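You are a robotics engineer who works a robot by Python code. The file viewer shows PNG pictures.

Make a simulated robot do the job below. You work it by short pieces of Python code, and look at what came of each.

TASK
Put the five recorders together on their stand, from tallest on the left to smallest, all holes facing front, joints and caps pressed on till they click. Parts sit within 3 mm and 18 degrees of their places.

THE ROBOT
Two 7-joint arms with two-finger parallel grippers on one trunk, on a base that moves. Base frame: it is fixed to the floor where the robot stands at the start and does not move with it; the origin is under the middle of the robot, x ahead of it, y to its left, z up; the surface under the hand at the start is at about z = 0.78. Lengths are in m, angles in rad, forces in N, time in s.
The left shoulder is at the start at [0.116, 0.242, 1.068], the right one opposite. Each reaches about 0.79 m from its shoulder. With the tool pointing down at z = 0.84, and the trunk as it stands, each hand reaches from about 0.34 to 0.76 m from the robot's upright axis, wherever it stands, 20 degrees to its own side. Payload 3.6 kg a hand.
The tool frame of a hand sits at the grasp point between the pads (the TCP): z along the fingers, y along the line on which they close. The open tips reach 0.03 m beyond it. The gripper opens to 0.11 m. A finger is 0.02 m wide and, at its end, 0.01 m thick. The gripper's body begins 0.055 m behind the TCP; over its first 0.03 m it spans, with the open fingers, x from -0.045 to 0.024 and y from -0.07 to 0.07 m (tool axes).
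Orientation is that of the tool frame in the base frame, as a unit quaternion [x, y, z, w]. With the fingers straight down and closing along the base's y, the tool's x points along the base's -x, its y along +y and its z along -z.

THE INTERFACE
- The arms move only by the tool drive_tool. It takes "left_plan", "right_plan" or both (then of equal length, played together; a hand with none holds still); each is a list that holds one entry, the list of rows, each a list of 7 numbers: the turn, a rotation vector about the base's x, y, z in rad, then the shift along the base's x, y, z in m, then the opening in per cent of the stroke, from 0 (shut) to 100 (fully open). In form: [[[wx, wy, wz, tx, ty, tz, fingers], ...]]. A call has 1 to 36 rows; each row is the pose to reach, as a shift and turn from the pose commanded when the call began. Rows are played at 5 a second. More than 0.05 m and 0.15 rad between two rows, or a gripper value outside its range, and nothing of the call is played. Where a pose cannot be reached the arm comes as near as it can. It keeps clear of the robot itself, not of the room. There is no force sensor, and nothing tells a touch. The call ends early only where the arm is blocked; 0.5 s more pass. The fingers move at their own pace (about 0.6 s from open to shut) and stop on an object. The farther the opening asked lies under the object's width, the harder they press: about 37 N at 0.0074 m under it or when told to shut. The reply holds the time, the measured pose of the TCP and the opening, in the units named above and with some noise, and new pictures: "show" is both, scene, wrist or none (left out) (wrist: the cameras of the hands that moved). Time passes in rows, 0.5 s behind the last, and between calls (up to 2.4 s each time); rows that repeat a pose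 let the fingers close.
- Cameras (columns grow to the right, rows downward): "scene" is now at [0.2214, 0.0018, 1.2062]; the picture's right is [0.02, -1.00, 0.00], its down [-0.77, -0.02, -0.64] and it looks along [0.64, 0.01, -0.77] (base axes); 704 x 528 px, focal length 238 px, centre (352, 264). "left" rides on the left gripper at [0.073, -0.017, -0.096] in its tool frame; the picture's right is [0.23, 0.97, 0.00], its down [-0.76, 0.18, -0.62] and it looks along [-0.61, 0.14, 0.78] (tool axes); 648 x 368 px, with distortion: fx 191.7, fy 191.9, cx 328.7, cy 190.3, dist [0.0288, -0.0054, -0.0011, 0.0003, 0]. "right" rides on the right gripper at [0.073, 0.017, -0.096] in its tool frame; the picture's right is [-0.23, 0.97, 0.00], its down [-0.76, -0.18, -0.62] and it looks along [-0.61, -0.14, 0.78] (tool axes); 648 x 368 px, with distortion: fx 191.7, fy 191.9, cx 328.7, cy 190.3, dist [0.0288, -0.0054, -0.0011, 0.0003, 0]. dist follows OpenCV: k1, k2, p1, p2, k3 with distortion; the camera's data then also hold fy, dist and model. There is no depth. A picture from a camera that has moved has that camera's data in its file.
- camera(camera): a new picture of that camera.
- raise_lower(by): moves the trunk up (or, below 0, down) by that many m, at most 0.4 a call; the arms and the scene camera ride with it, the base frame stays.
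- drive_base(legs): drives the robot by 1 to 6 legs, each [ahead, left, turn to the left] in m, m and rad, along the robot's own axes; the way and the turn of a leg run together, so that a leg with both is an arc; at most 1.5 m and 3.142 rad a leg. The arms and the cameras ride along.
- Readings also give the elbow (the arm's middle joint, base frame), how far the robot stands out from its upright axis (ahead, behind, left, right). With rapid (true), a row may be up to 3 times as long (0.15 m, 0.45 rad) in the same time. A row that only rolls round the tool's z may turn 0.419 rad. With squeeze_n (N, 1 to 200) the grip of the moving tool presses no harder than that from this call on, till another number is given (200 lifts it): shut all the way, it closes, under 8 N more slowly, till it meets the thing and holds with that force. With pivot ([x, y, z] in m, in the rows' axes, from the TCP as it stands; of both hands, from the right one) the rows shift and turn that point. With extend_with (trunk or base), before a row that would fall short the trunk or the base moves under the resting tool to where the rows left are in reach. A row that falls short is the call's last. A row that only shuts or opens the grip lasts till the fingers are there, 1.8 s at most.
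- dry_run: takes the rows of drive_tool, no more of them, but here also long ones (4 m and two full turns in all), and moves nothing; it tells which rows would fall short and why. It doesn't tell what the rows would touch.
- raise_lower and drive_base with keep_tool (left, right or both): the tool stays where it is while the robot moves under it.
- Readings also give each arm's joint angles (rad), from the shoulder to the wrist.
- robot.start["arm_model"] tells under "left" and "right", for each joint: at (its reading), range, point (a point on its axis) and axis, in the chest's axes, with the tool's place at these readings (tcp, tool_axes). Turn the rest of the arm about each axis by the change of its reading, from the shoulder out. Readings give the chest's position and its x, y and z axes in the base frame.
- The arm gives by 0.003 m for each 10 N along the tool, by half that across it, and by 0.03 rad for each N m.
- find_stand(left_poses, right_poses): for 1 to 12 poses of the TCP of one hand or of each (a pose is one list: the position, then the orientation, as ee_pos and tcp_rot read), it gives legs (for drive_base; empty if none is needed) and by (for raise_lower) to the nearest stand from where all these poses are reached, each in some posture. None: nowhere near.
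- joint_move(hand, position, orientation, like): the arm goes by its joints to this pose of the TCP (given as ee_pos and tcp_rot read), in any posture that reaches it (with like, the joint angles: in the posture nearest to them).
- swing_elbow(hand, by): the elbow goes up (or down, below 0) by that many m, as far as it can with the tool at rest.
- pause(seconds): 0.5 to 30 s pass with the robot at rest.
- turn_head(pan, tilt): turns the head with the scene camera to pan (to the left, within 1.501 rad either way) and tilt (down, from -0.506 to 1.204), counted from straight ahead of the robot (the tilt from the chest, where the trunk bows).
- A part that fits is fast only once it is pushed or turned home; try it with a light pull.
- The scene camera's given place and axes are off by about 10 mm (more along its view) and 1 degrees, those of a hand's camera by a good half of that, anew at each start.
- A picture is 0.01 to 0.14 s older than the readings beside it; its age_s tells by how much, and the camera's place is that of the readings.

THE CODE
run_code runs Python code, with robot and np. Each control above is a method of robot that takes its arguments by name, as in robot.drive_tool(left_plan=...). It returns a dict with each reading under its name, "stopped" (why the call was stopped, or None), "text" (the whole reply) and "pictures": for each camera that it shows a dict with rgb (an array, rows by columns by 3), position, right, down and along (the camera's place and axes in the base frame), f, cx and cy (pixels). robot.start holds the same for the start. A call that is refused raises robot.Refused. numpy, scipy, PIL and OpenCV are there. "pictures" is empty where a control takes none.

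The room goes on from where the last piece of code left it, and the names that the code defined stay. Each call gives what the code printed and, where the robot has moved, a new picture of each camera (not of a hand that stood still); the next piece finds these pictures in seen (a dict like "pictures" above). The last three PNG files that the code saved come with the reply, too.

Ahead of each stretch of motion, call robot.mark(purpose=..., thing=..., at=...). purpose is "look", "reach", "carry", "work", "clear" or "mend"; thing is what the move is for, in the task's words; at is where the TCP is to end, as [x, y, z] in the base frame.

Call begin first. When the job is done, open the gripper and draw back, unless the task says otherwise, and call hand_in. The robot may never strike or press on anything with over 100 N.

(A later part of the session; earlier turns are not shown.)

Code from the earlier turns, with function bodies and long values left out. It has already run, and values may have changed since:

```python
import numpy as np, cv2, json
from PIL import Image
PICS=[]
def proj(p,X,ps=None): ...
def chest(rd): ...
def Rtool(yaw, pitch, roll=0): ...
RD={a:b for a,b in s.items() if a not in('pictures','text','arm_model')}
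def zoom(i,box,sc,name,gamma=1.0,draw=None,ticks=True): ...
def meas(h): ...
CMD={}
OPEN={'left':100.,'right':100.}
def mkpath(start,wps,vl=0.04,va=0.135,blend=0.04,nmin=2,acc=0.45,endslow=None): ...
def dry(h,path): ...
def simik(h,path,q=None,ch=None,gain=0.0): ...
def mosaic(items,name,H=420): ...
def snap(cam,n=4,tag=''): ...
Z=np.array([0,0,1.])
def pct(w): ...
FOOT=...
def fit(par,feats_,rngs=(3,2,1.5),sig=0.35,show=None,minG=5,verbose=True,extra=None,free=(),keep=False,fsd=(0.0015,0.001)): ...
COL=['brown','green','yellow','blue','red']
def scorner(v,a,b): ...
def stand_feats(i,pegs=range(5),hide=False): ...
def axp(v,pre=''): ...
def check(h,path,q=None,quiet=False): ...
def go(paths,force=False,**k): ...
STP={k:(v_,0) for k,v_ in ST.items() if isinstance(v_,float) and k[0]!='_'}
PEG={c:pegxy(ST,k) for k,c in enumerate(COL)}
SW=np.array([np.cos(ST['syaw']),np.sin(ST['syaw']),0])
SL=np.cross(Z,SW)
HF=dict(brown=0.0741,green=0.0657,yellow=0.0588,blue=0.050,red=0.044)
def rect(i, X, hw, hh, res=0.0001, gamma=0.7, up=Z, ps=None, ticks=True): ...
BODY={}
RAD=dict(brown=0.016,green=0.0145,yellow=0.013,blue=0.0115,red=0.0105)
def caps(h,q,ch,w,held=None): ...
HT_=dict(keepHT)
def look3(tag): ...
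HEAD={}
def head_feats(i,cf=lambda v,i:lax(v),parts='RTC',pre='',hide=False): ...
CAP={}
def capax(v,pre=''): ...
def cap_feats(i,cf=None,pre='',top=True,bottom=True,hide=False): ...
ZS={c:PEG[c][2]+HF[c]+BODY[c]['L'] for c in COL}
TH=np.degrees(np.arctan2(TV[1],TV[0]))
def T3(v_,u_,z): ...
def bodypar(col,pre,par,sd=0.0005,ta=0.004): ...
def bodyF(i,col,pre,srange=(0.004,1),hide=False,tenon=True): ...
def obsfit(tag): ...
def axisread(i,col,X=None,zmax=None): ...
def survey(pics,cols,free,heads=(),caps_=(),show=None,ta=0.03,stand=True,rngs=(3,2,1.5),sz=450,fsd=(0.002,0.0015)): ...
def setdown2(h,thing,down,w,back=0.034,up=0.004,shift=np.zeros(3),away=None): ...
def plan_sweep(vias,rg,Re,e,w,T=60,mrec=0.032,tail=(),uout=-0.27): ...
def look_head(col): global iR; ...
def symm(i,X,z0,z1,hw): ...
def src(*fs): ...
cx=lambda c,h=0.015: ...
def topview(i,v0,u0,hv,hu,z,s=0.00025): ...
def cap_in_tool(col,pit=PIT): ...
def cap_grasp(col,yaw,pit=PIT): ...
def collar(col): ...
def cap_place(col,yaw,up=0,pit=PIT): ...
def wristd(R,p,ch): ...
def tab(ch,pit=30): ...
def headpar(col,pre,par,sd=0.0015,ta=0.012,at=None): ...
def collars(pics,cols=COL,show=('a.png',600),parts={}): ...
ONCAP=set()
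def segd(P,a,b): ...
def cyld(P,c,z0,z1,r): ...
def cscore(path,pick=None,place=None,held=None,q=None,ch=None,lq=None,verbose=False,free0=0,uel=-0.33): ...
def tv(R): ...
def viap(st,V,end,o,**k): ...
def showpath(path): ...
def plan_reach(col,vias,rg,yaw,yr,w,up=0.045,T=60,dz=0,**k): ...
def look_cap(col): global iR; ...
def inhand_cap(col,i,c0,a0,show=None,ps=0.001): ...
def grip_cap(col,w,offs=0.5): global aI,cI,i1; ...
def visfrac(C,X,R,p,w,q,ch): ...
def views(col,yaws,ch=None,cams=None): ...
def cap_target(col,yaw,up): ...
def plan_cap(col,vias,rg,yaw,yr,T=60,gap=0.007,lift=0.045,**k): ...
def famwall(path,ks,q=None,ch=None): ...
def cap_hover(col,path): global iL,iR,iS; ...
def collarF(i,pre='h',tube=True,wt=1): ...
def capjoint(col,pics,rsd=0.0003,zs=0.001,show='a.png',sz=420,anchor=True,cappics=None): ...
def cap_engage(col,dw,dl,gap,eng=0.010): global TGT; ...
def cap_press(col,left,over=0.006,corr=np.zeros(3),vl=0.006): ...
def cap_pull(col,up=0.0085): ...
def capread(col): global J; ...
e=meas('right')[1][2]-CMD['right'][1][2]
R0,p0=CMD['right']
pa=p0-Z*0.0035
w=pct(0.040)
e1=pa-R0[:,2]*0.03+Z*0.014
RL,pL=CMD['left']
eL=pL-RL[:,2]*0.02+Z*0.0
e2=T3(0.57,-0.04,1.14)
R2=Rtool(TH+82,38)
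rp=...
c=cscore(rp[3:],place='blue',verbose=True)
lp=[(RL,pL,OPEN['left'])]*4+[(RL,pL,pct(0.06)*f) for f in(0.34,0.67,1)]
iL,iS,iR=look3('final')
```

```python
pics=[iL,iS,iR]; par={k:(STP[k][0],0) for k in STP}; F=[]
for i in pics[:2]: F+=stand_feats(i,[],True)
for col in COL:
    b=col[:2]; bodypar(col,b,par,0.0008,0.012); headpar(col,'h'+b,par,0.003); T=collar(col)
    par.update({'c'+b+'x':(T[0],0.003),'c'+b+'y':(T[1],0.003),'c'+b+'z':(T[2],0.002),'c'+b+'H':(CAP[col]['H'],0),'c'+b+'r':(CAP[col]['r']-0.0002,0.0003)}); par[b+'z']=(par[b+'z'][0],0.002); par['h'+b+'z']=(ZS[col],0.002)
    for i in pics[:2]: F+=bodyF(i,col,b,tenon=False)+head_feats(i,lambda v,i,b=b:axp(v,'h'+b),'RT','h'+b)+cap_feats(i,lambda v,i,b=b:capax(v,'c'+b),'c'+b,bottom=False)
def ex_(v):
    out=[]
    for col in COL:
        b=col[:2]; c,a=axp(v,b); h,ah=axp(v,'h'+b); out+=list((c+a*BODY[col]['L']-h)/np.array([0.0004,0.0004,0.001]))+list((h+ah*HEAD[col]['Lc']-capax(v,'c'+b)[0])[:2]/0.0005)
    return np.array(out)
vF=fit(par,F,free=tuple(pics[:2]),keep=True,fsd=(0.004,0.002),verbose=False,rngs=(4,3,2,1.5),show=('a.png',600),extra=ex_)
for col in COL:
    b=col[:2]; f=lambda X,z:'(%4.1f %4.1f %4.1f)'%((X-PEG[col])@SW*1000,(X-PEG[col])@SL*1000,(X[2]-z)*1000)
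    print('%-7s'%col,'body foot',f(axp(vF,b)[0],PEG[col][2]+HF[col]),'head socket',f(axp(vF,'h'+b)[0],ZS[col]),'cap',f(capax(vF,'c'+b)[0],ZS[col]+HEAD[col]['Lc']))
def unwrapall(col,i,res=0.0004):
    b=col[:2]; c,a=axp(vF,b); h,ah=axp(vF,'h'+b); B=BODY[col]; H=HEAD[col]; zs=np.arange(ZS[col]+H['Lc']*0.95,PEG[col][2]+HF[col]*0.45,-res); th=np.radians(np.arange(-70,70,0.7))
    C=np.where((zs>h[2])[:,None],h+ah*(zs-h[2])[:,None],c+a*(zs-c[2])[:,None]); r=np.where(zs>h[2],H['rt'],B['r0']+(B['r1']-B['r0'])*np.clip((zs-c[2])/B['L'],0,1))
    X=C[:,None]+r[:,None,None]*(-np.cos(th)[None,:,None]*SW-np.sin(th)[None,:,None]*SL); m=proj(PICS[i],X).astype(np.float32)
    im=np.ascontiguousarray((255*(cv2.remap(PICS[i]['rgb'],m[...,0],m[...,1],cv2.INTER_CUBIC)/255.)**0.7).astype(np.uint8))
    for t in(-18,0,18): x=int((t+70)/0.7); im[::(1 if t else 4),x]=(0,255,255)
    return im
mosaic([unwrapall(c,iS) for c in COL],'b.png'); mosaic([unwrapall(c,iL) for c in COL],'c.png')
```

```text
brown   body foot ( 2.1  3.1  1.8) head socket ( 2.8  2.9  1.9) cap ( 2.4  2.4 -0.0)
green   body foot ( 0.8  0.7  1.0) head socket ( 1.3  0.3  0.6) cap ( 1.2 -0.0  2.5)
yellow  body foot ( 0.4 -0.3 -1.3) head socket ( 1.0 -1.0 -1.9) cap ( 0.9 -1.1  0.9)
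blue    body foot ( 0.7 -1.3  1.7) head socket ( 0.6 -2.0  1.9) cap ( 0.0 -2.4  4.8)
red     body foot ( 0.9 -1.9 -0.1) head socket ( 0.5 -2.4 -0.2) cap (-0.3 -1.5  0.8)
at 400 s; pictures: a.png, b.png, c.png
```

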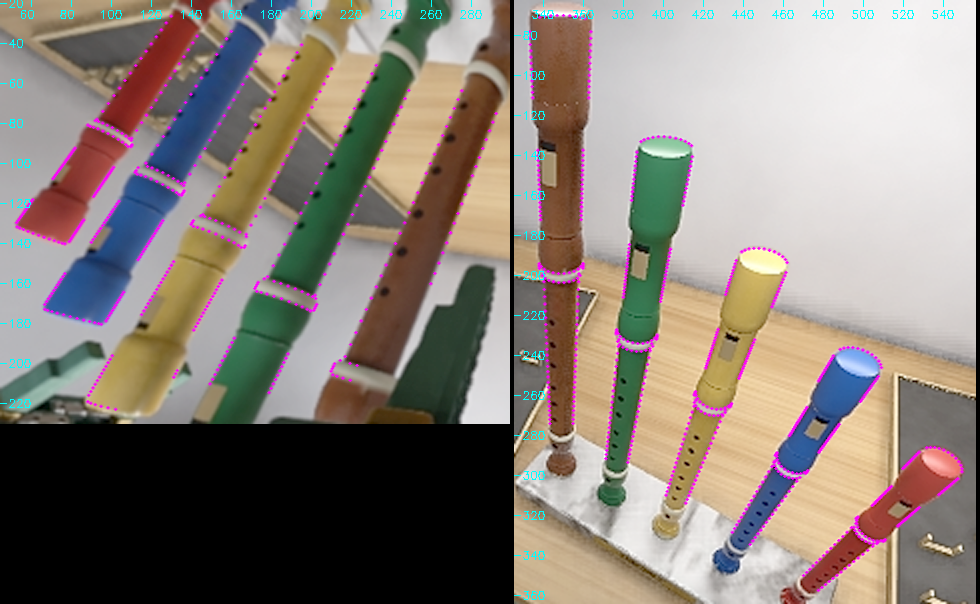

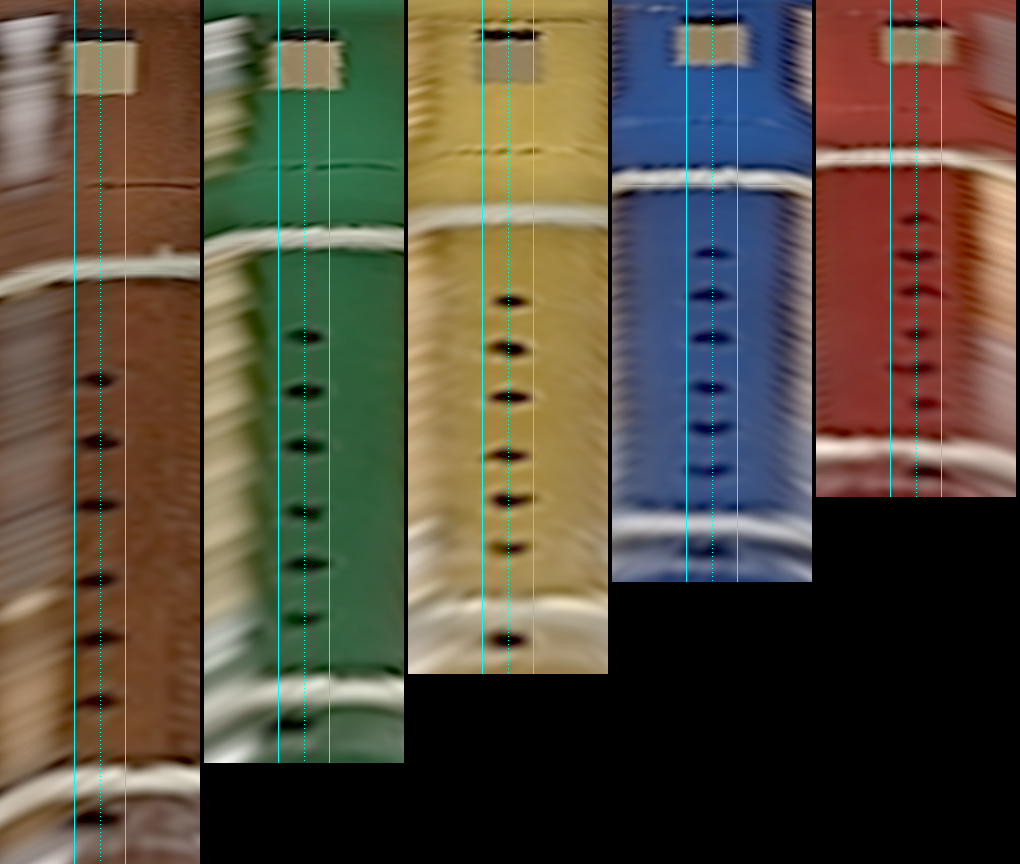

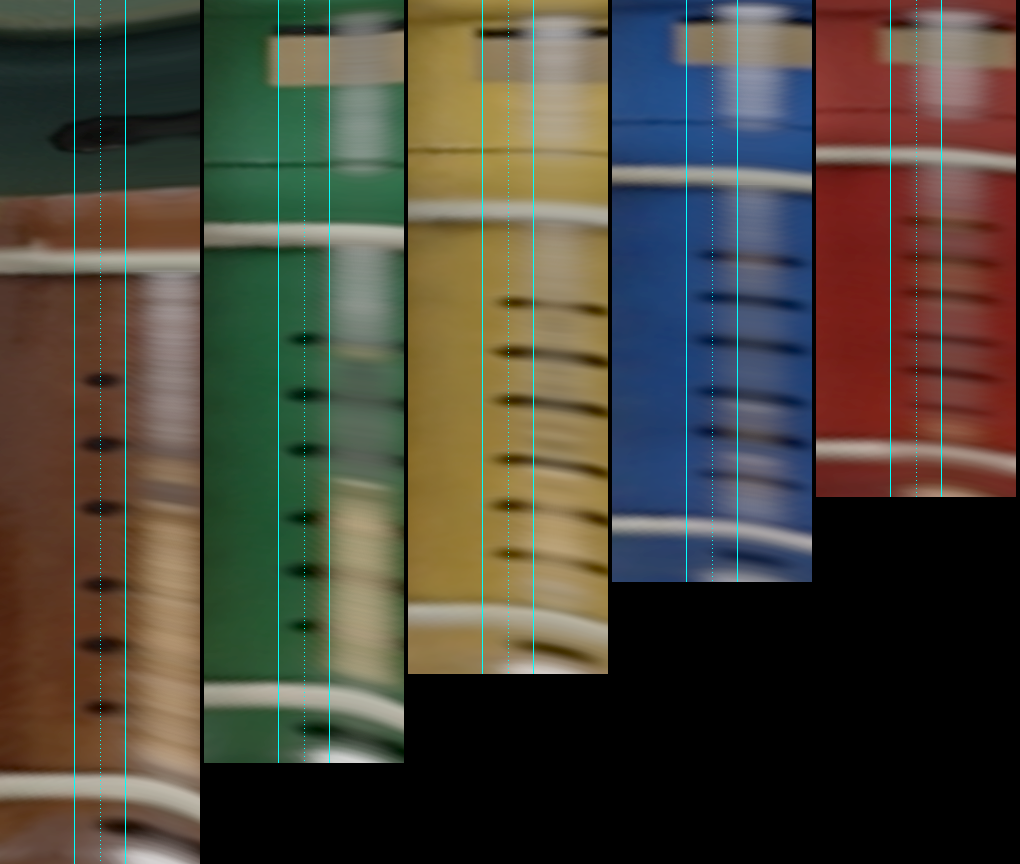

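```python
print({c:{k:round(float(v),4) for k,v in FOOT[c].items() if np.isscalar(v) and k[0]!='_'} for c in COL}, HF)
print({k:round(float(STP[k][0]),4) for k in STP}); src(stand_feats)
print({i:[round(float(vF['_%d_%d'%(i,k)])*1000,1) for k in range(6)] for i in (iL,iS)})
print([(i,P['cam'],P['tag']) for i,P in enumerate(PICS) if P['cam']!='right'][-70:])
```

```text
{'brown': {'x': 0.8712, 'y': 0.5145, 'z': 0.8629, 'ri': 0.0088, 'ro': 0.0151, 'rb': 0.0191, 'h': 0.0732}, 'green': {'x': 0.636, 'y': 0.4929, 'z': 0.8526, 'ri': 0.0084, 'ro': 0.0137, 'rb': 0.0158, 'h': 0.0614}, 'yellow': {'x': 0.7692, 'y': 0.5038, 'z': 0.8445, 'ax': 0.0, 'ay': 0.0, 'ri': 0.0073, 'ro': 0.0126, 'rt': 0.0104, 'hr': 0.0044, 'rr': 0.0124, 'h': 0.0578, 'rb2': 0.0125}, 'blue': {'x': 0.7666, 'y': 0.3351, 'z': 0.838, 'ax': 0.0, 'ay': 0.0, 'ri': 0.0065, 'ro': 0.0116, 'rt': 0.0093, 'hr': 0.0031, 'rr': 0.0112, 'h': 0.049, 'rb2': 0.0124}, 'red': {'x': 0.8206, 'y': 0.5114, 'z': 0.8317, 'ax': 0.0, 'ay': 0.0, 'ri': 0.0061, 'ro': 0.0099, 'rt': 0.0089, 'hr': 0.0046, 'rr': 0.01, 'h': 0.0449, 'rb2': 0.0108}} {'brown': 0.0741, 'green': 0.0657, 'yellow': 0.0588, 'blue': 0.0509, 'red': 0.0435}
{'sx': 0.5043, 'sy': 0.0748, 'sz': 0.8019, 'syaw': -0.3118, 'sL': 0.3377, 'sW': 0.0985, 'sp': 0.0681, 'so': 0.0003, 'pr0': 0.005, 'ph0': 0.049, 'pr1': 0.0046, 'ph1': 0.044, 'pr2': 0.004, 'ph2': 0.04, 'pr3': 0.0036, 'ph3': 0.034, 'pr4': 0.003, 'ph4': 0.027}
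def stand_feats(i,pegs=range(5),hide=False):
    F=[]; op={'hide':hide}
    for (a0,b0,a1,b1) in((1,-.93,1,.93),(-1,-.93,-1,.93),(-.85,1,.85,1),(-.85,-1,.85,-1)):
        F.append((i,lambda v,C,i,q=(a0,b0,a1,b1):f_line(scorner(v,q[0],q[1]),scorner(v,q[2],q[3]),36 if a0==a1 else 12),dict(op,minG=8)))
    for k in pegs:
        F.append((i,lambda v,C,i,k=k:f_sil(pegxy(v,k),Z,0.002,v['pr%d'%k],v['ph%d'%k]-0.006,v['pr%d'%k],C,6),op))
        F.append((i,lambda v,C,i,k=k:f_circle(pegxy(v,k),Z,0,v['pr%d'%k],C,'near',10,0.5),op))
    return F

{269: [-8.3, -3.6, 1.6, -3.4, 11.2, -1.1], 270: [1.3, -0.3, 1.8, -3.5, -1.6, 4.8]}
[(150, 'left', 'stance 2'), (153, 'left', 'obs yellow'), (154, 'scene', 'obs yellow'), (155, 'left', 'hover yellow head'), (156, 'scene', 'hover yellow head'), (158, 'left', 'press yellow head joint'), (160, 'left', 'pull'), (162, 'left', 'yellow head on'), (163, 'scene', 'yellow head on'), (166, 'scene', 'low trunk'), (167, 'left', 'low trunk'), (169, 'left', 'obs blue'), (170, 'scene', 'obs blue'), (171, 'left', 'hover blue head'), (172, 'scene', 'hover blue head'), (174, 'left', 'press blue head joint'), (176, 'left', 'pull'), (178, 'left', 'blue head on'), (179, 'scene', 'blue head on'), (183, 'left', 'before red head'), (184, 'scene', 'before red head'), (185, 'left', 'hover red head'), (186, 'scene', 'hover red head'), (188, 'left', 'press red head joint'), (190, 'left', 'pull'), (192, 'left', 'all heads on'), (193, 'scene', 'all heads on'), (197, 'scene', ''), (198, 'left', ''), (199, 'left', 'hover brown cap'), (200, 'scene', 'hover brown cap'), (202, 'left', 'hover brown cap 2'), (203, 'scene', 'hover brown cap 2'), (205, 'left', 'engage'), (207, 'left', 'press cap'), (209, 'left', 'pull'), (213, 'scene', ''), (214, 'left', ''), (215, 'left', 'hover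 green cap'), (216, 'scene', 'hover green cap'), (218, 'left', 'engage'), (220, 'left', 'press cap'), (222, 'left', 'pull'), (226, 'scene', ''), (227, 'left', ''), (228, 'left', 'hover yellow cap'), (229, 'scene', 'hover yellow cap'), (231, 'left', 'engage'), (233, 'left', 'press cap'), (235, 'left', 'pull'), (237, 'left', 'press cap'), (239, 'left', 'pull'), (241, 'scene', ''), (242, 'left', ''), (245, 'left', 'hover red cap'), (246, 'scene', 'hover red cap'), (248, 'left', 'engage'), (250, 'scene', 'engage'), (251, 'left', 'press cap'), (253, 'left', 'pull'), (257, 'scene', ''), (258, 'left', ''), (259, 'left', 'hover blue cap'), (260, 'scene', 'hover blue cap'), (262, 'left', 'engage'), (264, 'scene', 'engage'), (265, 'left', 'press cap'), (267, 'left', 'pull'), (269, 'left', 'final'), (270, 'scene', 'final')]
at 400 s; pictures: none, as the robot has not moved
```

```python
iS2=snap('scene',16,'final avg'); iL2=snap('left',12,'final avg')
def standview(i,z,res=0.0003,hl=0.185,hw=0.065):
    c=np.array([STP['sx'][0],STP['sy'][0],z]); gl,gw=np.meshgrid(np.arange(hl,-hl,-res),np.arange(hw,-hw,-res)); X=c+gw[...,None]*SW+gl[...,None]*SL
    m=proj(PICS[i],X).astype(np.float32); im=np.ascontiguousarray((255*(cv2.remap(PICS[i]['rgb'],m[...,0],m[...,1],cv2.INTER_CUBIC)/255.)**0.8).astype(np.uint8))
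    px=lambda P:(int(round((hl-(P-c)@SL)/res*16)),int(round((hw-(P-c)@SW)/res*16)))
    v={k:STP[k][0] for k in STP}; cs=[px(scorner(v,a,b)) for a,b in((1,1),(1,-1),(-1,-1),(-1,1))]
    for a,b in zip(cs,cs[1:]+cs[:1]): cv2.line(im,a,b,(0,255,255),1,cv2.LINE_AA,4)
    for col in COL: cv2.circle(im,px(PEG[col]),int(RB[col]/res*16),(255,0,255),1,cv2.LINE_AA,4)
    return im
RB=dict(brown=0.0170,green=0.0153,yellow=0.0140,blue=0.0126,red=0.0112)
par={k:(STP[k][0],0) for k in STP}
fit(par,stand_feats(iS2,[]),free=(iS2,),keep=True,fsd=(0.004,0.003),rngs=(3,2,1.5))
Image.fromarray(np.vstack([standview(iS2,0.8019),standview(iS2,0.8049)])).save('a.png')
Image.fromarray(standview(iL2,0.8019)).save('b.png')
```

```text
res {272: (47, 0.22)}
 pert {272: [np.float64(-0.9), np.float64(-0.1), np.float64(0.7), np.float64(-1.4), np.float64(-0.4), np.float64(1.2)]}
at 400 s; pictures: a.png, b.png
```

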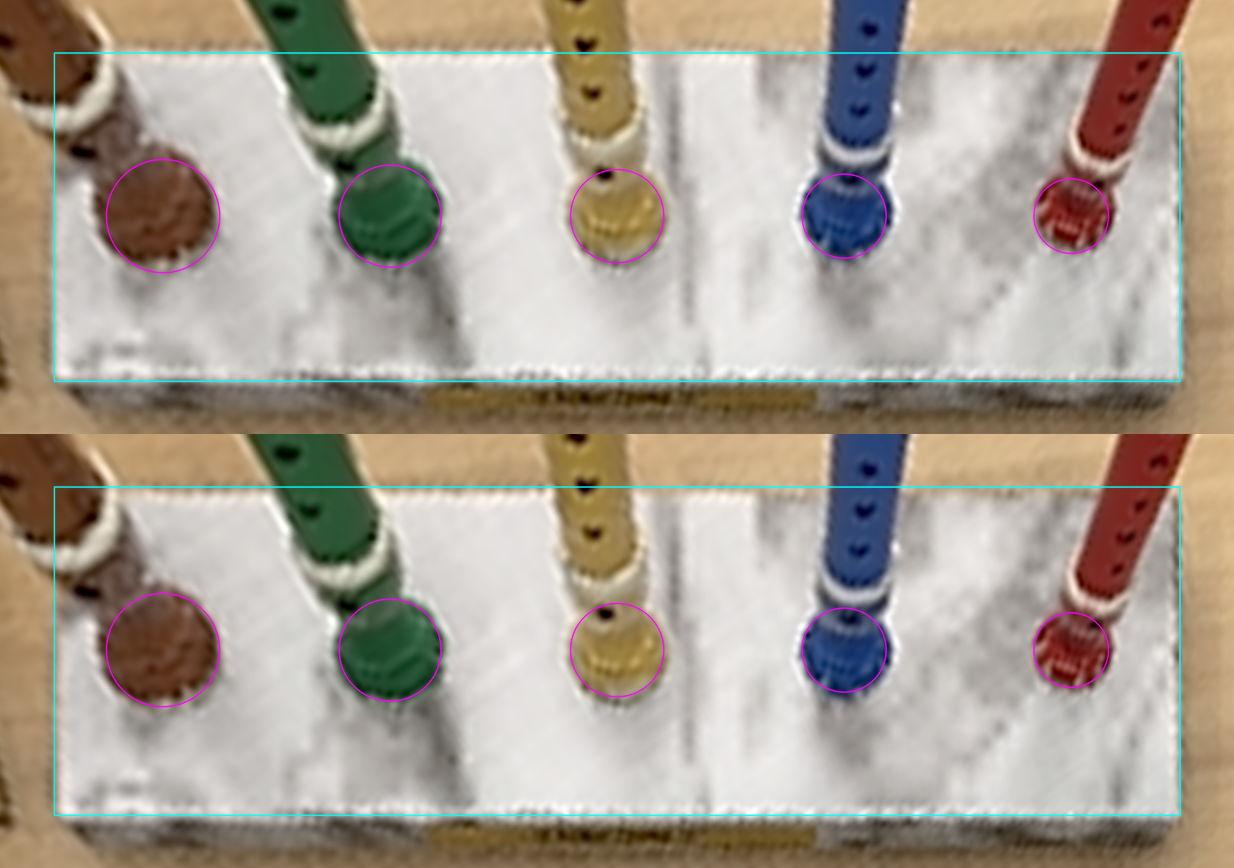

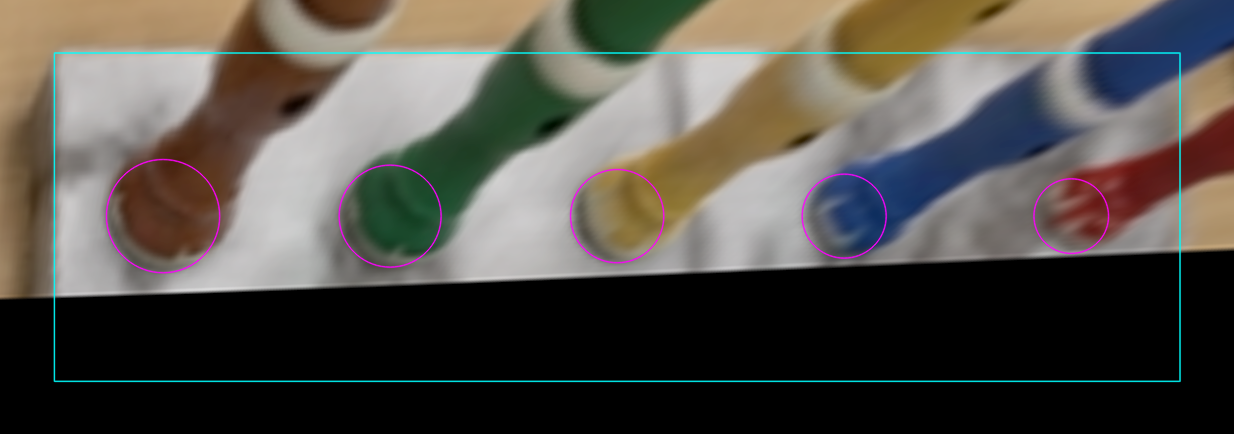

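```python
def finalfit(pics,free,fsd):
    par={k:(STP[k][0],0) for k in STP}; F=stand_feats(iS2,[],True)
    for col in COL:
        b=col[:2]; bodypar(col,b,par,0.0008,0.012); headpar(col,'h'+b,par,0.003); T=collar(col)
        par.update({'c'+b+'x':(T[0],0.003),'c'+b+'y':(T[1],0.003),'c'+b+'z':(T[2],0.002),'c'+b+'H':(CAP[col]['H'],0),'c'+b+'r':(CAP[col]['r']-0.0002,0.0003)}); par[b+'z']=(par[b+'z'][0],0.002); par['h'+b+'z']=(ZS[col],0.002)
        for i in pics:
            F+=bodyF(i,col,b,tenon=False)+head_feats(i,lambda v,i,b=b:axp(v,'h'+b),'RT','h'+b)+cap_feats(i,lambda v,i,b=b:capax(v,'c'+b),'c'+b,bottom=False)
    v=fit(par,F,free=free,keep=False,fsd=fsd,verbose=False,rngs=(4,3,2,1.5),extra=ex_)
    for col in COL:
        b=col[:2]; f=lambda X:'(%4.1f %4.1f)'%((X-PEG[col])@SW*1000,(X-PEG[col])@SL*1000)
        print('%-7s'%col,'body foot',f(axp(v,b)[0]),'head socket',f(axp(v,'h'+b)[0]),'cap',f(capax(v,'c'+b)[0]))
    print({i:[round(float(v['_%d_%d'%(i,k)])*1000,1) for k in range(6)] for i in free}); return v
v1=finalfit([iL2,iS2],(),(0.001,0.0005))
v2=finalfit([iL2,iS2],(iL2,iS2),(0.002,0.001))
mosaic([rect(iS2,PEG[c]*[1,1,0]+Z*(0.8+HT_[c]/2),0.024,0.225,0.00045) for c in COL]+[rect(iL2,PEG[c]*[1,1,0]+Z*(0.8+HT_[c]/2),0.024,0.225,0.00045) for c in COL],'a.png')
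```

```text
brown   body foot ( 0.1  0.6) head socket ( 0.5  0.8) cap ( 1.0  1.4)
green   body foot (-0.1 -0.1) head socket ( 0.1  0.0) cap (-0.6 -0.4)
yellow  body foot (-0.4 -0.3) head socket ( 0.1 -0.5) cap ( 0.4 -0.4)
blue    body foot ( 0.9 -0.7) head socket ( 0.4 -0.9) cap ( 0.0 -1.2)
red     body foot ( 1.3 -1.0) head socket (-0.2 -0.7) cap ( 0.5 -0.5)
{}
brown   body foot ( 1.9  2.0) head socket ( 2.6  2.2) cap ( 2.0  2.0)
green   body foot ( 0.9  0.3) head socket ( 1.4  0.3) cap ( 1.1  0.1)
yellow  body foot ( 0.3 -0.3) head socket ( 1.5 -0.5) cap ( 1.5 -0.5)
blue    body foot ( 0.8 -0.9) head socket ( 1.2 -1.3) cap ( 0.8 -1.6)
red     body foot ( 1.0 -1.2) head socket ( 1.4 -1.7) cap ( 0.8 -0.8)
{273: [-0.1, 2.1, 3.3, -2.2, 7.1, -0.3], 272: [0.4, -0.1, -0.5, -0.4, -0.2, 0.5]}
at 400 s; pictures: a.png
```

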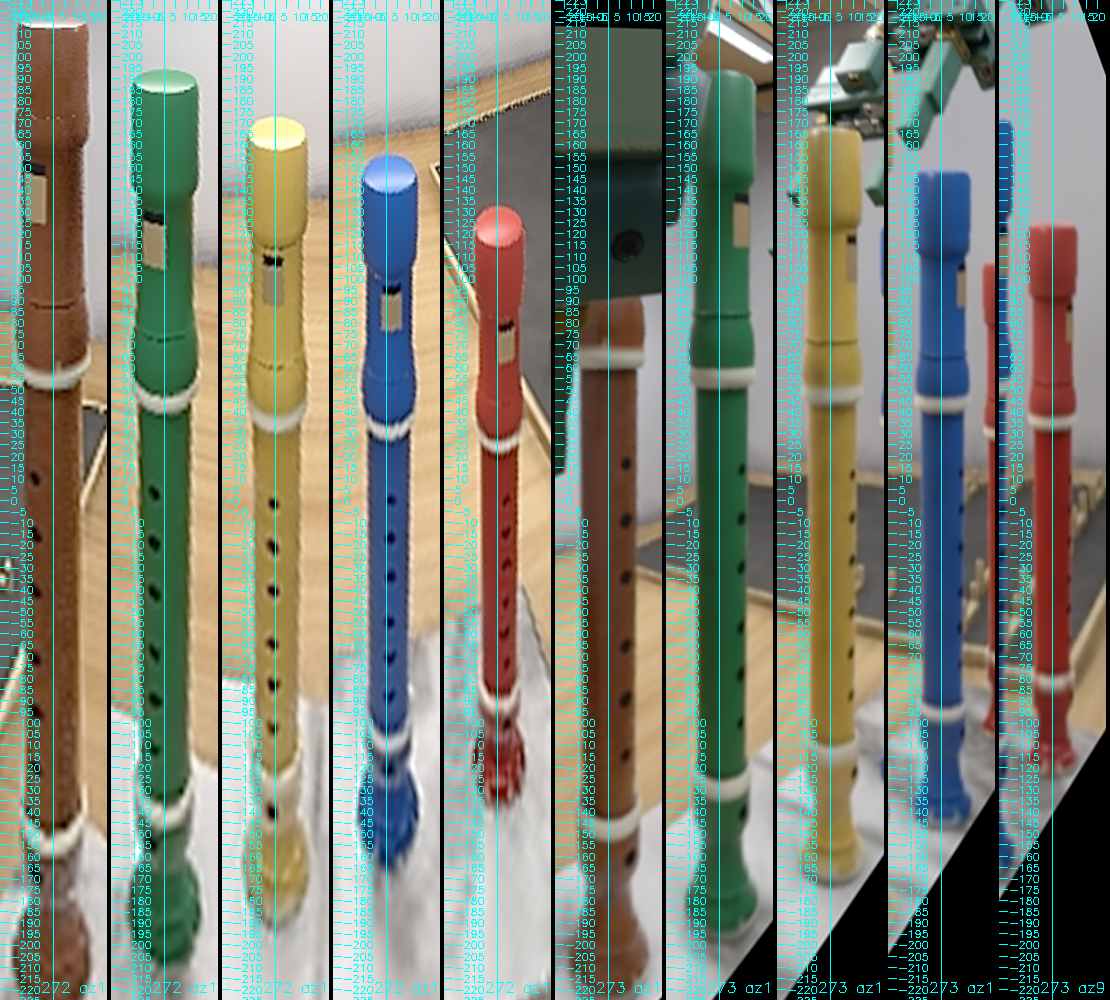

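Request:
hand_in()

```text
Handed in.
```

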